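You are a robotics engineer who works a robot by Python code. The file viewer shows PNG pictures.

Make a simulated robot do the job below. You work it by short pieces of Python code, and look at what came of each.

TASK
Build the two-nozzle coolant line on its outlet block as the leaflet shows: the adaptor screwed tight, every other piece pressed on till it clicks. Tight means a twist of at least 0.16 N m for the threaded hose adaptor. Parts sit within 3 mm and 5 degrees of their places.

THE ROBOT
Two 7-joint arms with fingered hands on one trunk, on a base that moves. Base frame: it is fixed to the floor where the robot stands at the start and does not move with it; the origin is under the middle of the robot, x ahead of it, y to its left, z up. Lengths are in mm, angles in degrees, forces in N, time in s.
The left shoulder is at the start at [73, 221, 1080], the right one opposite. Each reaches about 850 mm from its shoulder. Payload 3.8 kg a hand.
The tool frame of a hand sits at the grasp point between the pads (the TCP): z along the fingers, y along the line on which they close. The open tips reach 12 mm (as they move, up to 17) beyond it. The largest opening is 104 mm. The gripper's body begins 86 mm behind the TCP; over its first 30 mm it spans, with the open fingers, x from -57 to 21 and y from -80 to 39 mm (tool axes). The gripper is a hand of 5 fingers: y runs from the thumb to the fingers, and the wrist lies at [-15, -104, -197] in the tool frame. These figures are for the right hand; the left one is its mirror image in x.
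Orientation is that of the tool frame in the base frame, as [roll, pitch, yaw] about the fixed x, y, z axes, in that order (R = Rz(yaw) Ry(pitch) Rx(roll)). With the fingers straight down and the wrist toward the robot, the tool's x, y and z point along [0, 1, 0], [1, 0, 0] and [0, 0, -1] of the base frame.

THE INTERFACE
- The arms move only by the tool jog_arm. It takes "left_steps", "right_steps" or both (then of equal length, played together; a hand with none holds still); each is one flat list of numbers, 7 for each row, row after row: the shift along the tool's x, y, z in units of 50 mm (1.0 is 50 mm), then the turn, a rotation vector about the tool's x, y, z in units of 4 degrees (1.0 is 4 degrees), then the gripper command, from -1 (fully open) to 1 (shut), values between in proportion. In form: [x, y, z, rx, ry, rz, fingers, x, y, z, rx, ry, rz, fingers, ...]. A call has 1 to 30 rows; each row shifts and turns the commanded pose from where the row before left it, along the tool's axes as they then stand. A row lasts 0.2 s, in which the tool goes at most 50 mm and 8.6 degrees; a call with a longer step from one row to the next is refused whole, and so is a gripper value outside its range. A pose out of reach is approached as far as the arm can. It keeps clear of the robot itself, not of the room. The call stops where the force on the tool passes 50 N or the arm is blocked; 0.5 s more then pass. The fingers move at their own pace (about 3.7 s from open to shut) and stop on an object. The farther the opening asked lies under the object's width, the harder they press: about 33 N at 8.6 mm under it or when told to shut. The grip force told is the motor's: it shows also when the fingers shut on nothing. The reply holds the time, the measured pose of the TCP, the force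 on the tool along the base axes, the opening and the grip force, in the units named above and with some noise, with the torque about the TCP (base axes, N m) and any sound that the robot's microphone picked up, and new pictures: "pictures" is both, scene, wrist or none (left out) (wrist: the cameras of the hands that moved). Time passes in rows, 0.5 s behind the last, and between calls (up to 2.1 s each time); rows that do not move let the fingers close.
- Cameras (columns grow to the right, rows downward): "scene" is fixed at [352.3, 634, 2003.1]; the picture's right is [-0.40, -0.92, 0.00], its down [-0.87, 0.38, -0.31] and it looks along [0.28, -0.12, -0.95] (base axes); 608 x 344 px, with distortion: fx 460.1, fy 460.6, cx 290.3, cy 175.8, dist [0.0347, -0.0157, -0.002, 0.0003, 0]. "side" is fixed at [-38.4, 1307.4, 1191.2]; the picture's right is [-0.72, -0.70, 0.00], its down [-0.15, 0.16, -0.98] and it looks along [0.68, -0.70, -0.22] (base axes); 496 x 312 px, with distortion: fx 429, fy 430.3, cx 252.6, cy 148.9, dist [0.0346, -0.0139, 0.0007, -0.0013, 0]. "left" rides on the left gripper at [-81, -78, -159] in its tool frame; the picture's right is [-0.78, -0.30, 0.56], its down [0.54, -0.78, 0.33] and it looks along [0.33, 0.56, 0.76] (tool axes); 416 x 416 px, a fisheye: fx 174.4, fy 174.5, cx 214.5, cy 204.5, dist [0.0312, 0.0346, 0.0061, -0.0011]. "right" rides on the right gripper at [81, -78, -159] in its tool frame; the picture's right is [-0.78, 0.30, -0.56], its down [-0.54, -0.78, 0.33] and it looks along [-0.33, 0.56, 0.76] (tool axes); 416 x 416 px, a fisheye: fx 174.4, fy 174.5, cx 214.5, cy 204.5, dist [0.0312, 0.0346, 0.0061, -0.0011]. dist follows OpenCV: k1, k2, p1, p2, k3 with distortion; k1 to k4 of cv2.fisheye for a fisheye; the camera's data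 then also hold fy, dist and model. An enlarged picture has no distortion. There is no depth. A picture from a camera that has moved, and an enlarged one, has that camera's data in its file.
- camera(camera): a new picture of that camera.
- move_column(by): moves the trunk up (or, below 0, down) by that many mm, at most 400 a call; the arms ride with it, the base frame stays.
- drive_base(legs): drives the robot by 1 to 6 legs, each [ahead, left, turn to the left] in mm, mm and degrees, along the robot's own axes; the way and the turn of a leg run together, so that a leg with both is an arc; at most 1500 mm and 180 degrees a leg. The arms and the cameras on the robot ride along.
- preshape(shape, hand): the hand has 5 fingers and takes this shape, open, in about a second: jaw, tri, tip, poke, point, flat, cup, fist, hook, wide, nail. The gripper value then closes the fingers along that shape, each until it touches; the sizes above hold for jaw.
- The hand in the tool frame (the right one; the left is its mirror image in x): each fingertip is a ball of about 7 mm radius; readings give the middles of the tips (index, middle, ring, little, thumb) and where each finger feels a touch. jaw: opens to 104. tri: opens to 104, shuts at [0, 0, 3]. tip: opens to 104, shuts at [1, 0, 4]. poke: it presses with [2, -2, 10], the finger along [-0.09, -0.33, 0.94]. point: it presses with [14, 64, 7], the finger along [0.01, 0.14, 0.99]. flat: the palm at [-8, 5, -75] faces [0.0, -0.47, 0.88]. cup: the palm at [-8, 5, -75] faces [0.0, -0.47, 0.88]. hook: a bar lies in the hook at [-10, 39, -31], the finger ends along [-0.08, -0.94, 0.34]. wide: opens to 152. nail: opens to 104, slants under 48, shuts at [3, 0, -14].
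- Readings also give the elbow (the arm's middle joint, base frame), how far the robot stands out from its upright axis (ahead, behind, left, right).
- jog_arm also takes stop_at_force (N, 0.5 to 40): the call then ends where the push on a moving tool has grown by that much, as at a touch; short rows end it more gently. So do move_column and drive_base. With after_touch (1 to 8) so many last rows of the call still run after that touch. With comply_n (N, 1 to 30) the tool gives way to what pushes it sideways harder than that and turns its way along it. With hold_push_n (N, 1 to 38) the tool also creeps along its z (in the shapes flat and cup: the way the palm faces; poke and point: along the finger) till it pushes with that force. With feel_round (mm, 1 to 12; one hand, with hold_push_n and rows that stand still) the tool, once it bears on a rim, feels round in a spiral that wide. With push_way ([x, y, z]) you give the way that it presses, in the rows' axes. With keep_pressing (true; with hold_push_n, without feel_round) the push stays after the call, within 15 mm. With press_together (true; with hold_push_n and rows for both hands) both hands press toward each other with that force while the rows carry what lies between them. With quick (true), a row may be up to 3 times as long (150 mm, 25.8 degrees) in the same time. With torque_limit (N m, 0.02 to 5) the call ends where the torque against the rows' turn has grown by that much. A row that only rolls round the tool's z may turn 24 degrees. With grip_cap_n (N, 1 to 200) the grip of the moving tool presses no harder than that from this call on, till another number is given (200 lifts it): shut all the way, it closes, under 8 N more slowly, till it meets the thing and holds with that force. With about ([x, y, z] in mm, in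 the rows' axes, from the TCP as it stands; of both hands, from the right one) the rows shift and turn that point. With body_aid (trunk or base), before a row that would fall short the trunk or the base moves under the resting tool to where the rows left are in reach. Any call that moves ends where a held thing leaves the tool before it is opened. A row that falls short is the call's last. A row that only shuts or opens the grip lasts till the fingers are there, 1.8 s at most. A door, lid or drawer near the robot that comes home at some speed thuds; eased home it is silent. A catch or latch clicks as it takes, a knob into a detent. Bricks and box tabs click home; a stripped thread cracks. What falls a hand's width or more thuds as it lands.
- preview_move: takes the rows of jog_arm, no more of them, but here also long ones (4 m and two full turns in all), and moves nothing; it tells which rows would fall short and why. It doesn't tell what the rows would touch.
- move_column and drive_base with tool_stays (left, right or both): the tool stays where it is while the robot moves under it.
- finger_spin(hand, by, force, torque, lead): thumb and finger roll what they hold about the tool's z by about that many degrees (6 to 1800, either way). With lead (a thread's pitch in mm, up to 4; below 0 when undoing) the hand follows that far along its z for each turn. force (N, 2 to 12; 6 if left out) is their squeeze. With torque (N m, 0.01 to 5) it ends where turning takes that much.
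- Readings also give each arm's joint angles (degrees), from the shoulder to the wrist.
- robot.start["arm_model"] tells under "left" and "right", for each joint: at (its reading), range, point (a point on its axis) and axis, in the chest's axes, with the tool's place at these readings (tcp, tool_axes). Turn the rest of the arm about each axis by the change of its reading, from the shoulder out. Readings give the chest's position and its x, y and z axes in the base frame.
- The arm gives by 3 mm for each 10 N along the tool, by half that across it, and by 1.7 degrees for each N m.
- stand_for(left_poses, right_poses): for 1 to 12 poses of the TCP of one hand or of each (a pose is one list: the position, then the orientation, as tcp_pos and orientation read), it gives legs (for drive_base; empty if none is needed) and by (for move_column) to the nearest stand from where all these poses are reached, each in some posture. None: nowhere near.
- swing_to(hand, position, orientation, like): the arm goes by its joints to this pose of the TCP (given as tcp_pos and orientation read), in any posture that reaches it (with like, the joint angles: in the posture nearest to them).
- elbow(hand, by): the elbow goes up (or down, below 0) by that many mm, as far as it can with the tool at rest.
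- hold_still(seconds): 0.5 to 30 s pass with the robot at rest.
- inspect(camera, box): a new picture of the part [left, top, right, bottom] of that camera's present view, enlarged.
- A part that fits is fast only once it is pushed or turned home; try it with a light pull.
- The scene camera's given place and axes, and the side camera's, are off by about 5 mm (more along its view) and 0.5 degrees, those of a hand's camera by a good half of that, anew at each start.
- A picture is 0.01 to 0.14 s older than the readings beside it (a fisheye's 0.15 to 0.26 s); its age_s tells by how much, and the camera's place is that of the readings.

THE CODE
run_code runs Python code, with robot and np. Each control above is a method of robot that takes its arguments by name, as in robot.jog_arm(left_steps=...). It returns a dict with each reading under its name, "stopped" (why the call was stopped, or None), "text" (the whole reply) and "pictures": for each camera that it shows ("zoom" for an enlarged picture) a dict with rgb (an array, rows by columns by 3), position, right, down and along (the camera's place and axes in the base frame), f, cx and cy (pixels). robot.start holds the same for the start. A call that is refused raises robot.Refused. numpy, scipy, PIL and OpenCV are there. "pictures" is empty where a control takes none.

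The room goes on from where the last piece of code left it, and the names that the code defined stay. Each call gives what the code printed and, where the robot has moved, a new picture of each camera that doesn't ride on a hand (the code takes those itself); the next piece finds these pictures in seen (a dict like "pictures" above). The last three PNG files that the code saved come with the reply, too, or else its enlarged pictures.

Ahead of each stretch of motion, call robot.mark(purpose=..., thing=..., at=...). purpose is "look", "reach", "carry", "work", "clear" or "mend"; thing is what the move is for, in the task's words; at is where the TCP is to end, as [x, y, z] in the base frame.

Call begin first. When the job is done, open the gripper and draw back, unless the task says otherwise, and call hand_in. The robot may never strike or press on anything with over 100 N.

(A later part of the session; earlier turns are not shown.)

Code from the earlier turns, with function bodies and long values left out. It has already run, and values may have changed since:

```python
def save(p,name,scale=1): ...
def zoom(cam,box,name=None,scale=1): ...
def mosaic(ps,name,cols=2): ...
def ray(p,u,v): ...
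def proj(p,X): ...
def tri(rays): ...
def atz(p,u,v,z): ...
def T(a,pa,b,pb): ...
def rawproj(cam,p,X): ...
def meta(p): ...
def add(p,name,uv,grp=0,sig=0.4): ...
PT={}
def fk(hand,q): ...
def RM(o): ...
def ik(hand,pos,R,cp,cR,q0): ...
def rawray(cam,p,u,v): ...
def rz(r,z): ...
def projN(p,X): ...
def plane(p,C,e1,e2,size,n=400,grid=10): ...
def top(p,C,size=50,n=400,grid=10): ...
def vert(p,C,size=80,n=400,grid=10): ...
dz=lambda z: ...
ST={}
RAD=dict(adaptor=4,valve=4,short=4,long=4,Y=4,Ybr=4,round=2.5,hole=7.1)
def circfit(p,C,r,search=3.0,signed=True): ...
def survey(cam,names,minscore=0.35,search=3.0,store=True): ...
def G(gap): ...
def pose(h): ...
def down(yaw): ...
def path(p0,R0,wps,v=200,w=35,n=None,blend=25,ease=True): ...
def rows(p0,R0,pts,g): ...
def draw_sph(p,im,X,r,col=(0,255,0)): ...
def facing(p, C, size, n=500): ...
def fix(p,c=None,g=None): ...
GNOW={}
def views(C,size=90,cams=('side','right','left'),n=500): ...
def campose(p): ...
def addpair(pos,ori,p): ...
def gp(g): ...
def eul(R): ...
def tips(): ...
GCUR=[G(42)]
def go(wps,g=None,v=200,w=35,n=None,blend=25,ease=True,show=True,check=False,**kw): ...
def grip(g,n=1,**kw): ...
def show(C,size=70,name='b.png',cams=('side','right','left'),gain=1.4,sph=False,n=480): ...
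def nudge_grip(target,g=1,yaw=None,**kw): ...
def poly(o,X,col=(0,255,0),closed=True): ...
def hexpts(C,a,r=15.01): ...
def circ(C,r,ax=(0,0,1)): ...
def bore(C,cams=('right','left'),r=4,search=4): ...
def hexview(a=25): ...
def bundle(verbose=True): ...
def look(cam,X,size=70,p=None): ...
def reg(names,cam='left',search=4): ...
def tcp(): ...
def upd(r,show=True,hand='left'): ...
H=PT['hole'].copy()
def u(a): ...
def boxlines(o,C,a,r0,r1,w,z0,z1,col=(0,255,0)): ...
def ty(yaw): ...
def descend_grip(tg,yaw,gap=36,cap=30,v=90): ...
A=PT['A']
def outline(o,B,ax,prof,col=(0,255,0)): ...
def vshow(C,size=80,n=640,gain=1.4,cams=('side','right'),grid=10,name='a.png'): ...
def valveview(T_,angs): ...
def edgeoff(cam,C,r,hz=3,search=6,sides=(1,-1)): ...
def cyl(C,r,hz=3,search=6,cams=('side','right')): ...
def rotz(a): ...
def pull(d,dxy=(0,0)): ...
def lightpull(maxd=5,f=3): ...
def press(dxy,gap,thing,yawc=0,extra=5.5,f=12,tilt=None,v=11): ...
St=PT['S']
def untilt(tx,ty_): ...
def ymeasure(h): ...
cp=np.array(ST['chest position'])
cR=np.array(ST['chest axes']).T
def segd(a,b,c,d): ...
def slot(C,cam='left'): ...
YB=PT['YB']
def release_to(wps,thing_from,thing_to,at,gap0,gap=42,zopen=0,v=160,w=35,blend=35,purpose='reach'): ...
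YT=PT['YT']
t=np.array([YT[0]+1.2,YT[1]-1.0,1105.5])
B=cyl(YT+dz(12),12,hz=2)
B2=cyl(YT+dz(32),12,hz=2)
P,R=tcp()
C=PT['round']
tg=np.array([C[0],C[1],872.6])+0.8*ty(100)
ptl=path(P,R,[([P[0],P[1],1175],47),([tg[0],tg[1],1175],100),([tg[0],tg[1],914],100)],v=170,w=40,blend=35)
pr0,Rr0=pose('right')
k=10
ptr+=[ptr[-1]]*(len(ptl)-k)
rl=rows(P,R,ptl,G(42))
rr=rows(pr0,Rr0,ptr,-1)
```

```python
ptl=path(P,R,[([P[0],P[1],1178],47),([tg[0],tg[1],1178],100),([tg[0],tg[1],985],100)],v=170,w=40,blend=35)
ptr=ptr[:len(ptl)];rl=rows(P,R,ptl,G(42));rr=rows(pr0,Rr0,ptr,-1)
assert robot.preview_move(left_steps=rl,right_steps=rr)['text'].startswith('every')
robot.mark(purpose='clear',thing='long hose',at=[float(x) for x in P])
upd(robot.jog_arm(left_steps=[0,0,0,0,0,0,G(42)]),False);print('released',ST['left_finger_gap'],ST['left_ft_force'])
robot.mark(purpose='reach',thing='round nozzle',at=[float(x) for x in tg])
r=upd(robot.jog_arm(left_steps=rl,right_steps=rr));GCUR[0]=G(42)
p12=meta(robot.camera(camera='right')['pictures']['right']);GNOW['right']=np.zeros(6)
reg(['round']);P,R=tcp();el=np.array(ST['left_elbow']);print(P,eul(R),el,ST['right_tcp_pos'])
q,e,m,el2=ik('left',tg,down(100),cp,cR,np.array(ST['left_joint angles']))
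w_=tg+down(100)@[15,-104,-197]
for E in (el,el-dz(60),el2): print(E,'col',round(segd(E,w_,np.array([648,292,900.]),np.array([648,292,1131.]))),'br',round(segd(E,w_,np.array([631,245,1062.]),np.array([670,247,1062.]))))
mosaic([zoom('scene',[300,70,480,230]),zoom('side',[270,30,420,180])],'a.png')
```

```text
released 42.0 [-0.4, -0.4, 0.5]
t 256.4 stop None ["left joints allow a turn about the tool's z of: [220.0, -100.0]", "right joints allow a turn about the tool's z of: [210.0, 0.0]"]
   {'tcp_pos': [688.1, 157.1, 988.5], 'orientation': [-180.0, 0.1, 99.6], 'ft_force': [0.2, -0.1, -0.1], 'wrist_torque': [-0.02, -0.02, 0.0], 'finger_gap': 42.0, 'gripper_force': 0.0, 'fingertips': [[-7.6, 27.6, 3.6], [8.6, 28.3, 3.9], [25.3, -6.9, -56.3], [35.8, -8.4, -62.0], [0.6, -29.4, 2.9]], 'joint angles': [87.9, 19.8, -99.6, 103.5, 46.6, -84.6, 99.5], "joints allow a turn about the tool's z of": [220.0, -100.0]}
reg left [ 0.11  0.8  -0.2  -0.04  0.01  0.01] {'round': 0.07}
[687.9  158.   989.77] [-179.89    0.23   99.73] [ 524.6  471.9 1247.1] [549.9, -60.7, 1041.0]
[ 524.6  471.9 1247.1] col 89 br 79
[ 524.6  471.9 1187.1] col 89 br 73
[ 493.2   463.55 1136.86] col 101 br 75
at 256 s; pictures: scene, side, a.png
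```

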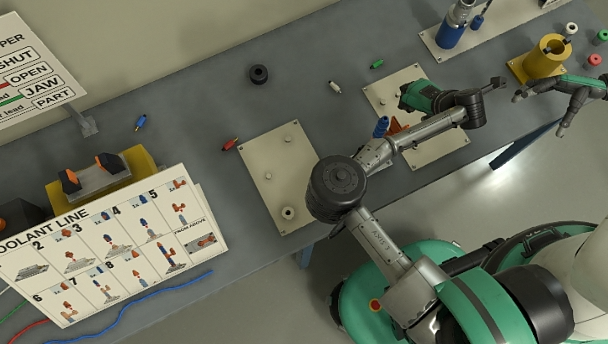

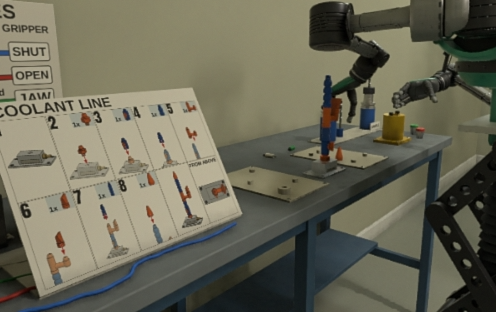

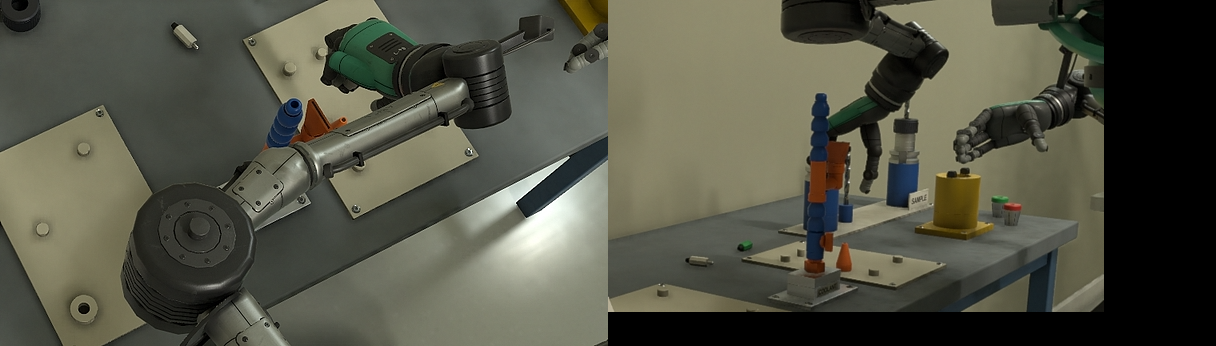

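```python
go([([tg[0],tg[1],950],100),([tg[0],tg[1],886],100)],g=G(38),v=110,check=True)
reg(['round']);P,R=tcp();print(P,eul(R),ST['left_elbow'])
show(C-dz(20),80,sph=True,cams=('side','right','left'));
```

```text
t 258.2 stop None ["left joints allow a turn about the tool's z of: [70.0, -100.0]"]
   {'tcp_pos': [687.2, 155.4, 884.7], 'orientation': [179.9, -0.2, 100.0], 'ft_force': [0.4, 0.0, -0.3], 'wrist_torque': [-0.01, 0.0, -0.01], 'finger_gap': 36.9, 'gripper_force': 0.0, 'fingertips': [[-8.0, 26.2, 4.1], [7.6, 24.6, 4.0], [25.5, -7.1, -54.9], [37.3, -8.0, -62.4], [-0.2, -26.6, 3.4]], 'joint angles': [78.8, 15.7, -107.0, 94.7, 36.7, -77.3, 104.3], "joints allow a turn about the tool's z of": [70.0, -100.0]}
   tcp [687.49 156.2  884.45] [179.9   -0.23 100.07] aim [687.5  156.99 886.  ]
reg left [-1.33 -0.57  0.06  0.02 -0.03  0.01] {'round': 0.11}
[688.59 157.96 885.16] [179.87  -0.27 100.13] [522.3, 455.2, 1196.8]
at 258 s; pictures: scene, side, b.png
```

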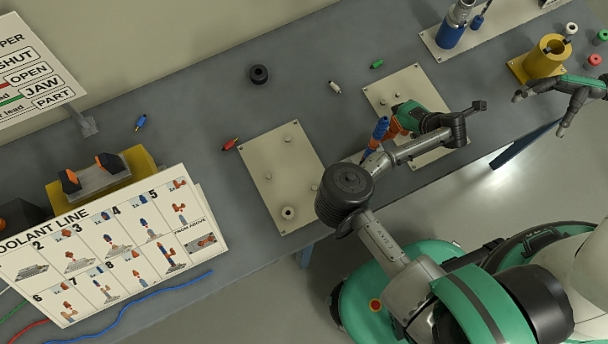

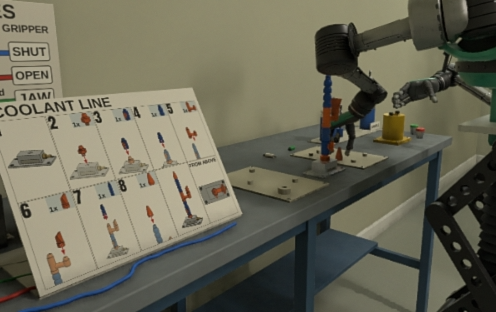

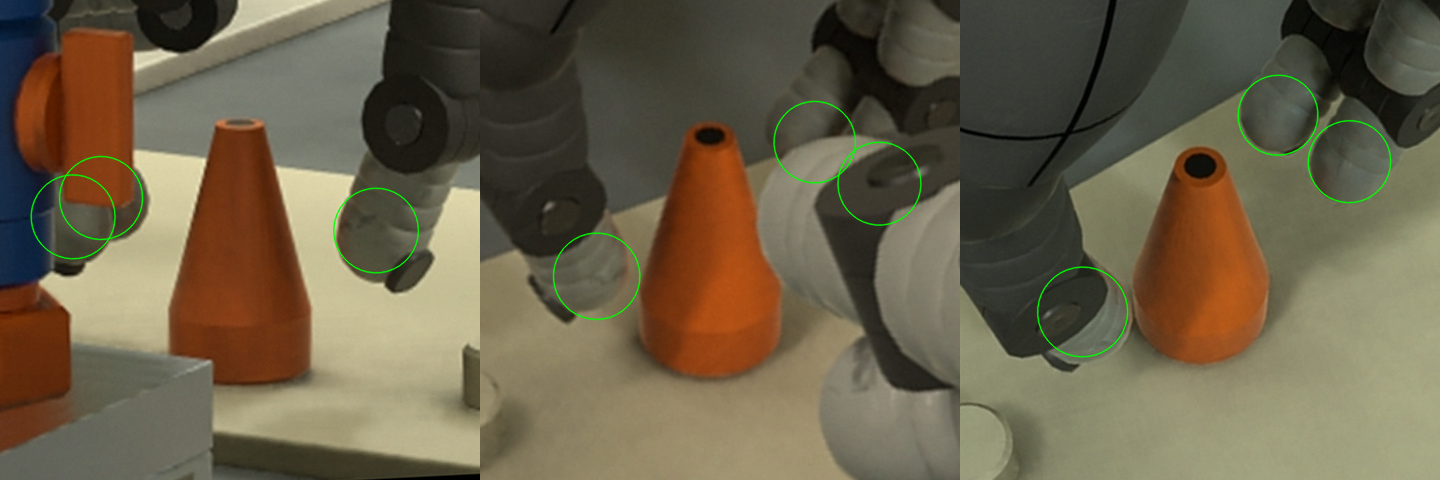

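```python
descend_grip(P+[-1.0,-0.4,-12.3],100,gap=33,cap=12,v=40)
P,R=tcp();print(P,eul(R))
show(C-dz(20),80,sph=True,cams=('side','right','left'));
```

```text
t 261.1 stop None ["left joints allow a turn about the tool's z of: [70.0, -100.0]"]
   {'tcp_pos': [688.0, 154.6, 873.0], 'orientation': [-179.9, 0.3, 100.1], 'ft_force': [0.1, -0.6, 0.8], 'mean force': [-0.17, 0.16, 0.24], 'wrist_torque': [0.03, -0.03, 0.01], 'finger_gap': 16.7, 'gripper_force': 8.8, 'fingertips': [[-8.0, 14.4, 3.7], [9.0, 14.3, 4.2], [24.6, -7.4, -62.3], [35.7, -7.8, -67.2], [0.2, -16.6, 3.0]], 'touch': [[-5.2, 10.0, 5.3], [6.4, 9.4, 4.8], None, None, [-0.2, -10.5, 3.7]], 'joint angles': [77.4, 15.5, -107.4, 93.6, 35.5, -76.1, 104.8], "joints allow a turn about the tool's z of": [70.0, -100.0]}
[687.59 155.17 873.2 ] [-179.88    0.23  100.1 ]
at 261 s; pictures: scene, side, b.png
```

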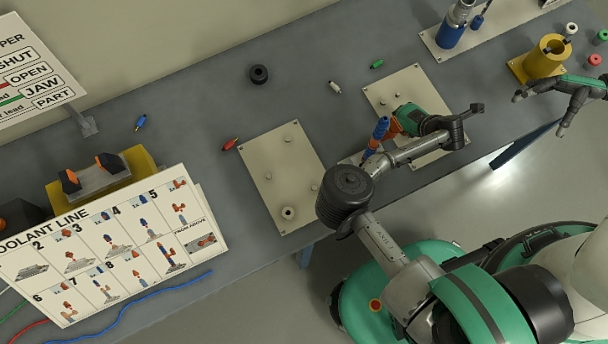

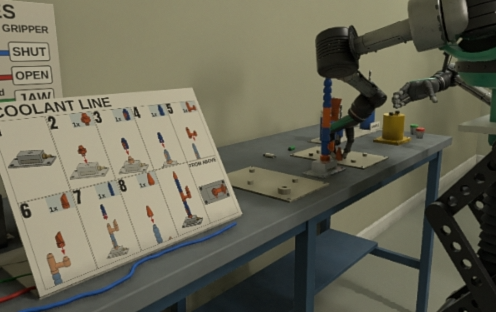

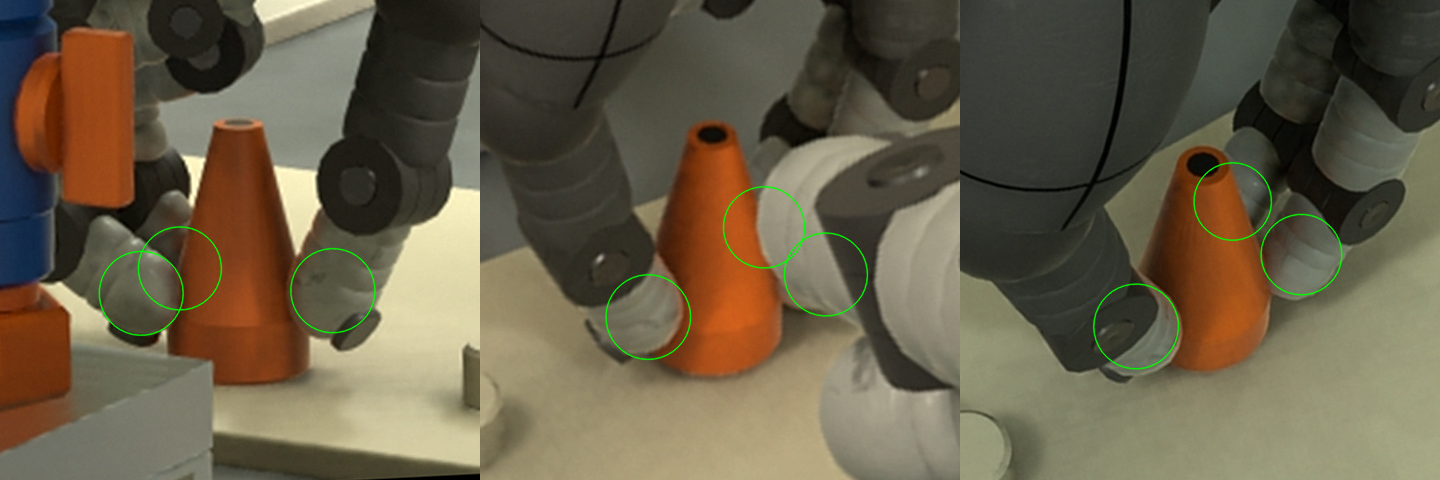

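```python
LT=PT['LT'];t=np.array([LT[0]+0.6,LT[1]-1.3,1154.5])
robot.mark(purpose='carry',thing='round nozzle',at=[float(t[0]),float(t[1]),1137])
go([([P[0],P[1],1175],100),([t[0],t[1],1175],75),(t,75)],v=130,blend=35,check=True)
P,R=tcp()
B=cyl(LT+dz(10),12,hz=1.5);B0=cyl(LT-dz(26),12,hz=2);print('socket',B-LT,'hose',B0-LT)
vshow(LT+dz(10),96,768)
```

```text
t 265.7 stop None ["left joints allow a turn about the tool's z of: [210.0, -150.0]"]
   {'tcp_pos': [649.0, 290.7, 1156.1], 'orientation': [-179.7, 0.1, 74.9], 'ft_force': [0.7, 0.3, 0.5], 'wrist_torque': [-0.02, 0.0, 0.0], 'finger_gap': 16.5, 'gripper_force': 12.0, 'fingertips': [[-8.7, 12.7, 3.3], [9.0, 14.3, 4.2], [25.7, -4.1, -64.9], [37.6, -6.3, -70.6], [-0.5, -16.3, 3.0]], 'touch': [[-6.1, 9.3, 5.1], [7.2, 9.9, 4.9], None, None, [-0.2, -11.2, 4.0]], 'joint angles': [97.4, 56.6, -80.1, 127.1, 70.4, -78.9, 57.1], "joints allow a turn about the tool's z of": [210.0, -150.0]}
   tcp [ 648.87  290.22 1155.87] [-179.75    0.08   74.89] aim [ 648.78  291.07 1154.5 ]
   offs [np.float64(-0.15), np.float64(-0.95)]
   offs [np.float64(0.35), np.float64(-1.15)]
socket [-0.63  1.1  10.  ] hose [ -0.99   0.92 -26.  ]
at 266 s; pictures: scene, side, a.png
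```

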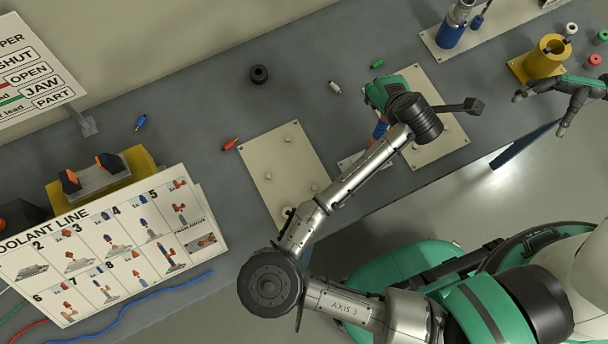

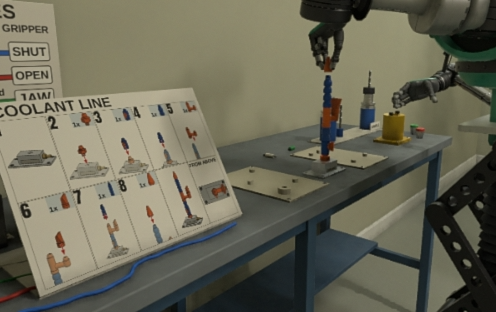

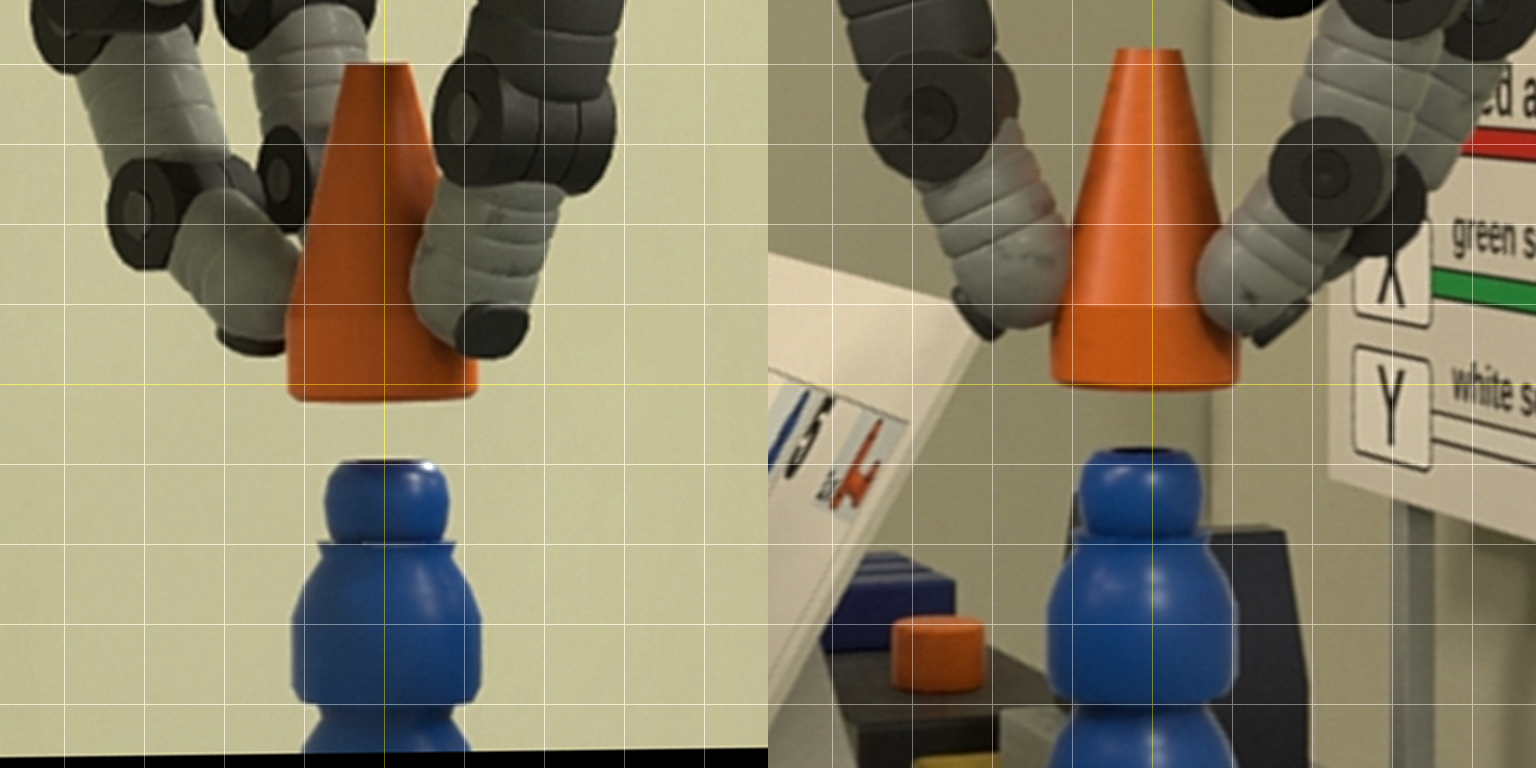

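```python
r=press((-0.5,-0.1),8,'round nozzle',extra=5.5,f=22)
vshow(LT+dz(0),96,768)
```

```text
t 268.1 stop None ["left joints allow a turn about the tool's z of: [210.0, -140.0]"]
   {'tcp_pos': [647.9, 290.8, 1140.3], 'orientation': [179.4, 0.0, 75.0], 'ft_force': [0.5, 0.0, 14.7], 'wrist_torque': [0.0, -0.01, 0.0], 'finger_gap': 18.0, 'gripper_force': 12.2, 'fingertips': [[-8.0, 13.0, 4.2], [8.6, 13.9, 3.5], [25.7, -4.1, -64.9], [37.6, -6.3, -70.6], [0.1, -16.3, 1.6]], 'touch': [[-4.8, 9.8, 5.3], [6.1, 9.9, 6.4], None, None, [1.0, -10.9, 4.0]], 'joint angles': [95.3, 57.2, -81.1, 128.4, 67.1, -77.4, 58.4], "joints allow a turn about the tool's z of": [210.0, -140.0]}
   tcp [ 647.65  290.36 1140.21] [179.41   0.02  75.  ] aim [ 648.37  290.12 1132.37]
at 268 s; pictures: scene, side, a.png
```

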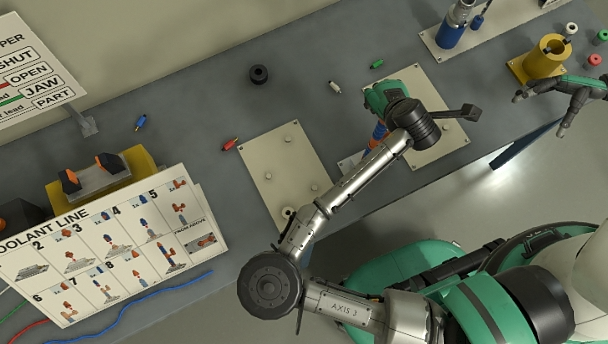

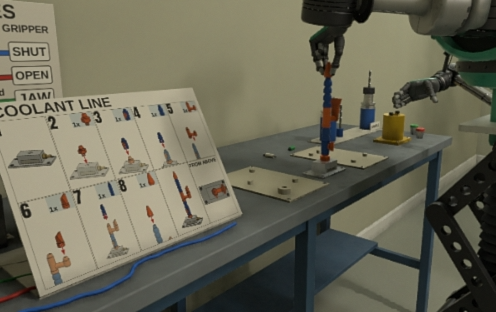

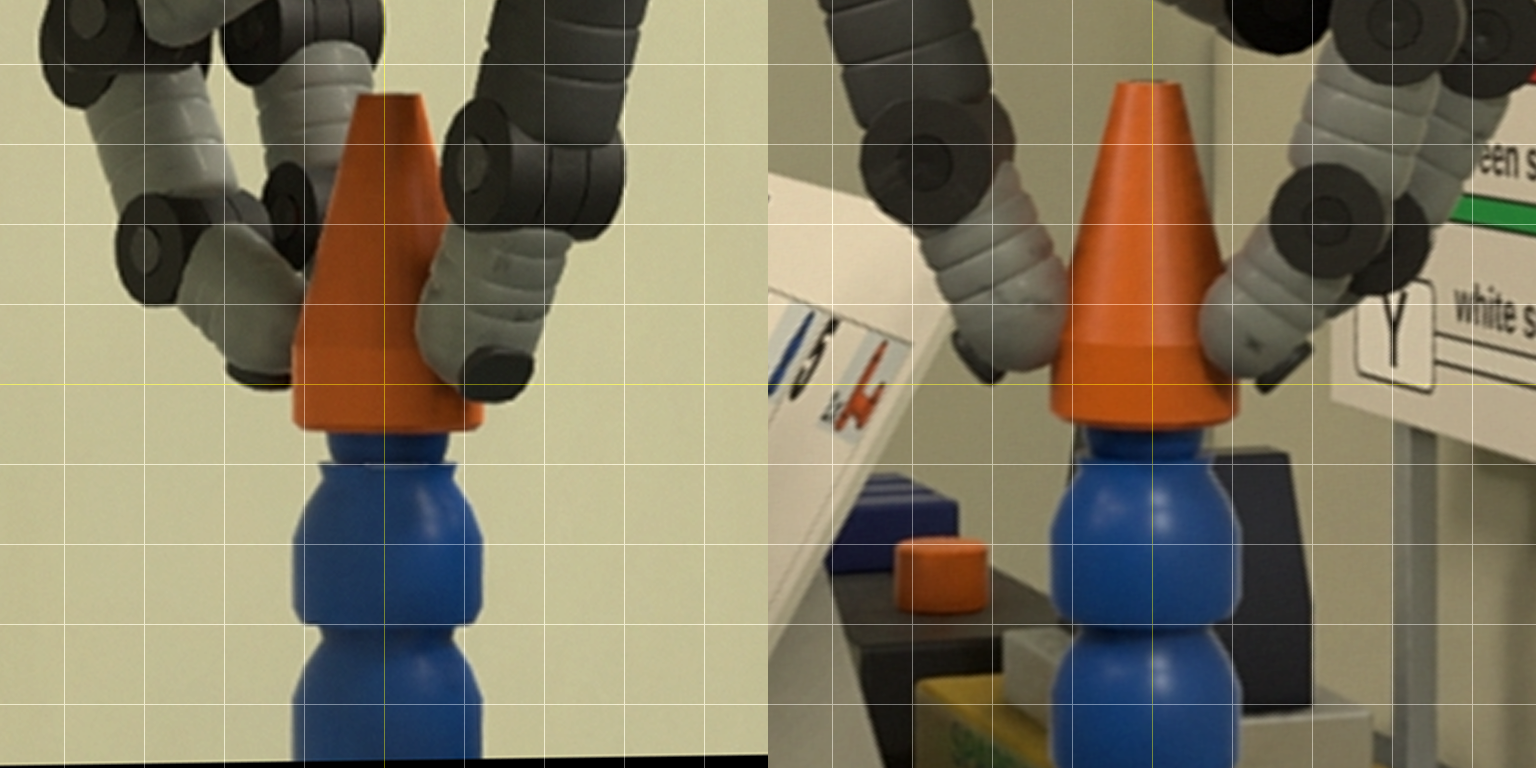

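```python
P,R=tcp()
r=go([(P+[0,0,-4.4],R)],n=4,ease=False,grip_cap_n=15)
vshow(LT+dz(0),96,768)
```

```text
t 269.1 stop None ["left joints allow a turn about the tool's z of: [210.0, -140.0]", 'heard: snap']
   {'tcp_pos': [647.6, 288.4, 1136.3], 'orientation': [179.3, 0.0, 75.0], 'ft_force': [0.1, 0.5, 16.6], 'wrist_torque': [0.01, -0.04, 0.03], 'finger_gap': 18.0, 'gripper_force': 15.0, 'fingertips': [[-9.5, 12.6, 3.3], [8.6, 13.9, 3.5], [25.7, -4.1, -64.9], [37.6, -6.3, -70.6], [1.1, -16.5, 1.9]], 'touch': [[-5.5, 10.2, 3.3], [5.7, 11.8, 5.4], None, None, [1.2, -10.9, 2.1]], 'joint angles': [94.7, 57.4, -81.3, 128.8, 66.3, -77.0, 58.7], "joints allow a turn about the tool's z of": [210.0, -140.0]}
   tcp [ 647.82  288.77 1136.04] [179.23   0.06  75.  ] aim [ 647.65  290.36 1135.81]
at 269 s; pictures: scene, side, a.png
```

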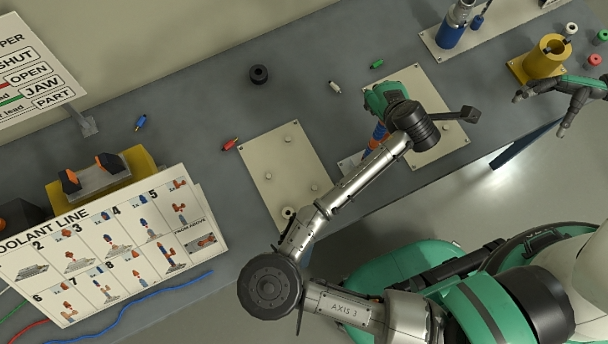

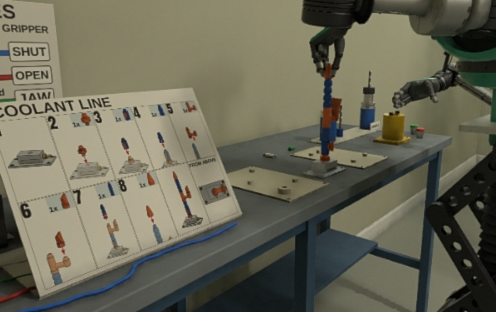

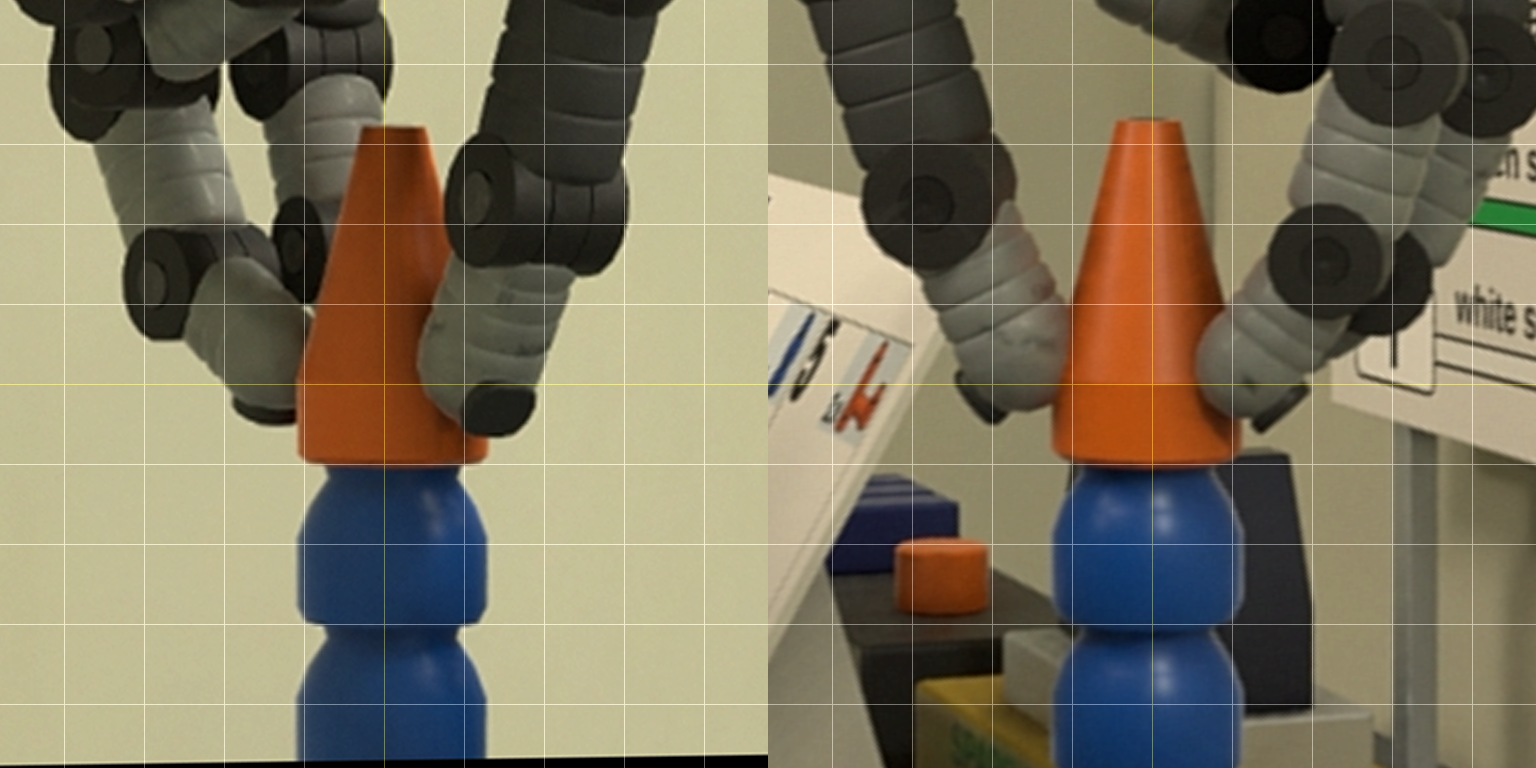

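```python
r=lightpull(13,19.5)
if (r['stopped'] or r['left_ft_force'][2]<-1.2) and 'pop' not in r['text']:
    P,R=tcp();end=[590,490,1215]
    release_to([([P[0],P[1],1210],74),(end,65)],'round nozzle','round nozzle',end,gap0=40,gap=104,zopen=1150,purpose='clear',blend=30)
    Cm=np.array([648.2,280,1020]);V=[vert(look('side',Cm,330),Cm,320,800,0),facing(look('right',Cm,420),Cm,320,800)]
    mosaic(V,'a.png',2)
    tipc=LT+dz(32);rs=[]
    p=look('scene',tipc,50);X,s,v=circfit(p,tipc,2.5,4);print('round tip from axis',X-np.r_[H[:2],X[2]],s)
    for z,rr_ in ((909,12),(949,12),(989,12),(1045,12),(1104,12),(1124,12)): print(z,edgeoff('side',[H[0],H[1],z],rr_,hz=2,search=3)[0])
    hd,o=slot(YB+dz(34),'scene')
    mosaic([vert(look('side',A+dz(h),100),A+dz(h),90,540,0) for h in (10,100,205)]+[top(look('scene',H+dz(20),110),H+dz(12.5),90,540,0),top(look('scene',YB,140),YB+dz(34)+[0,20,0],120,540,0),facing(look('scene',Cm,300),Cm,200,540)],'b.png',3)
```

```text
t 271.8 stop None ["left joints allow a turn about the tool's z of: [210.0, -140.0]"]
   {'tcp_pos': [648.5, 289.8, 1138.1], 'orientation': [-179.8, 0.2, 74.9], 'ft_force': [-0.6, 0.6, -8.5], 'wrist_torque': [0.02, -0.02, -0.01], 'finger_gap': 16.3, 'gripper_force': 15.3, 'fingertips': [[-9.3, 13.0, 4.7], [8.8, 14.3, 3.4], [25.7, -4.1, -64.9], [37.6, -6.3, -70.6], [0.3, -16.4, 2.5]], 'touch': [[-5.9, 10.1, 5.7], [6.3, 10.9, 5.8], None, None, [0.5, -10.5, 3.6]], 'joint angles': [95.1, 57.1, -80.8, 128.3, 67.7, -77.8, 58.1], "joints allow a turn about the tool's z of": [210.0, -140.0]}
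released 40.9 [0.1, -0.4, -0.7]
t 277.2 stop None ["left joints allow a turn about the tool's z of: [160.0, -70.0]"]
   {'tcp_pos': [586.9, 490.2, 1217.7], 'orientation': [180.0, -0.4, 65.1], 'ft_force': [-0.5, 0.0, -0.6], 'wrist_torque': [-0.03, 0.0, 0.0], 'finger_gap': 98.7, 'gripper_force': 0.2, 'fingertips': [[-9.6, 58.7, 3.0], [9.0, 59.5, 3.7], [25.4, -7.6, -54.2], [36.0, -8.4, -62.4], [-0.1, -60.7, 0.6]], 'joint angles': [95.4, 96.0, -65.4, 127.3, 101.1, -75.6, 9.3], "joints allow a turn about the tool's z of": [160.0, -70.0]}
round tip from axis [ 0.67 -0.49  0.  ] 1.136120928194879
909 -0.05000000000001048
949 -0.25000000000000977
989 0.049999999999989164
1045 0.3499999999999881
1104 0.24999999999998845
1124 0.3499999999999881
slot heading 3.53 len 31.4 near end x -16.05 y at mid -0.06715273154702288
at 277 s; pictures: scene, side, a.png, b.png
```

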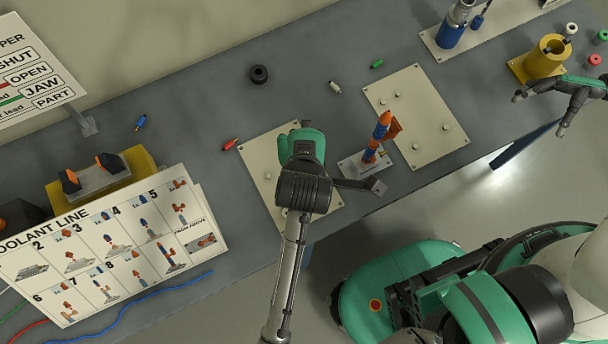

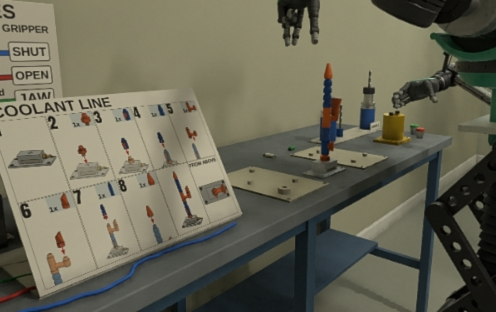

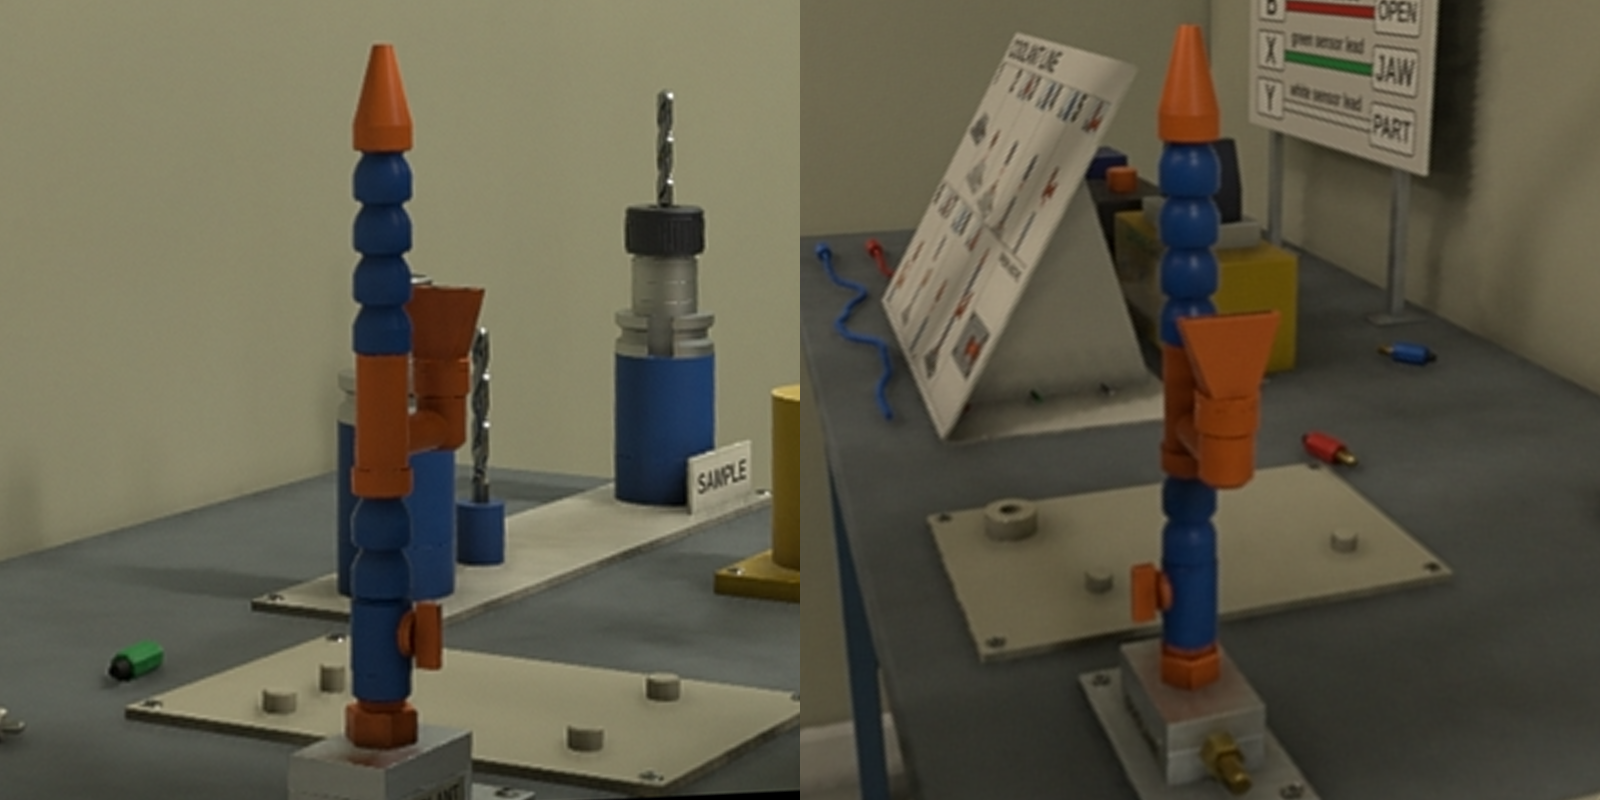

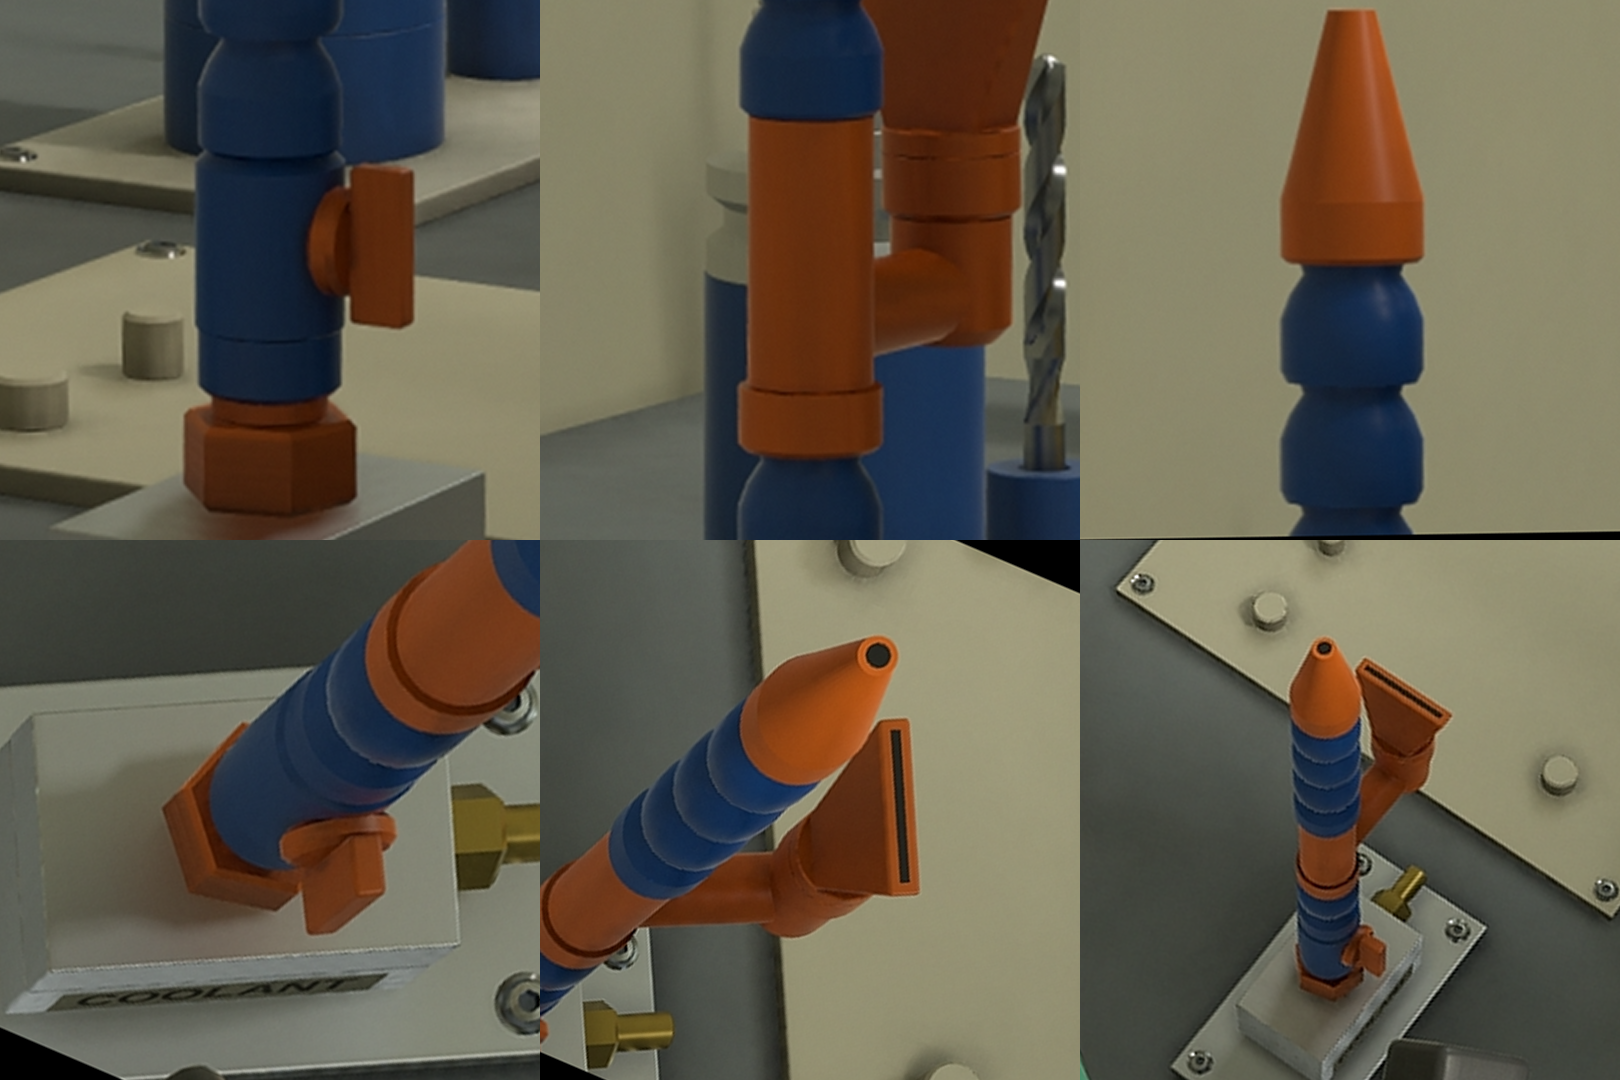

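Request:
hand_in()

```text
Handed in.
```

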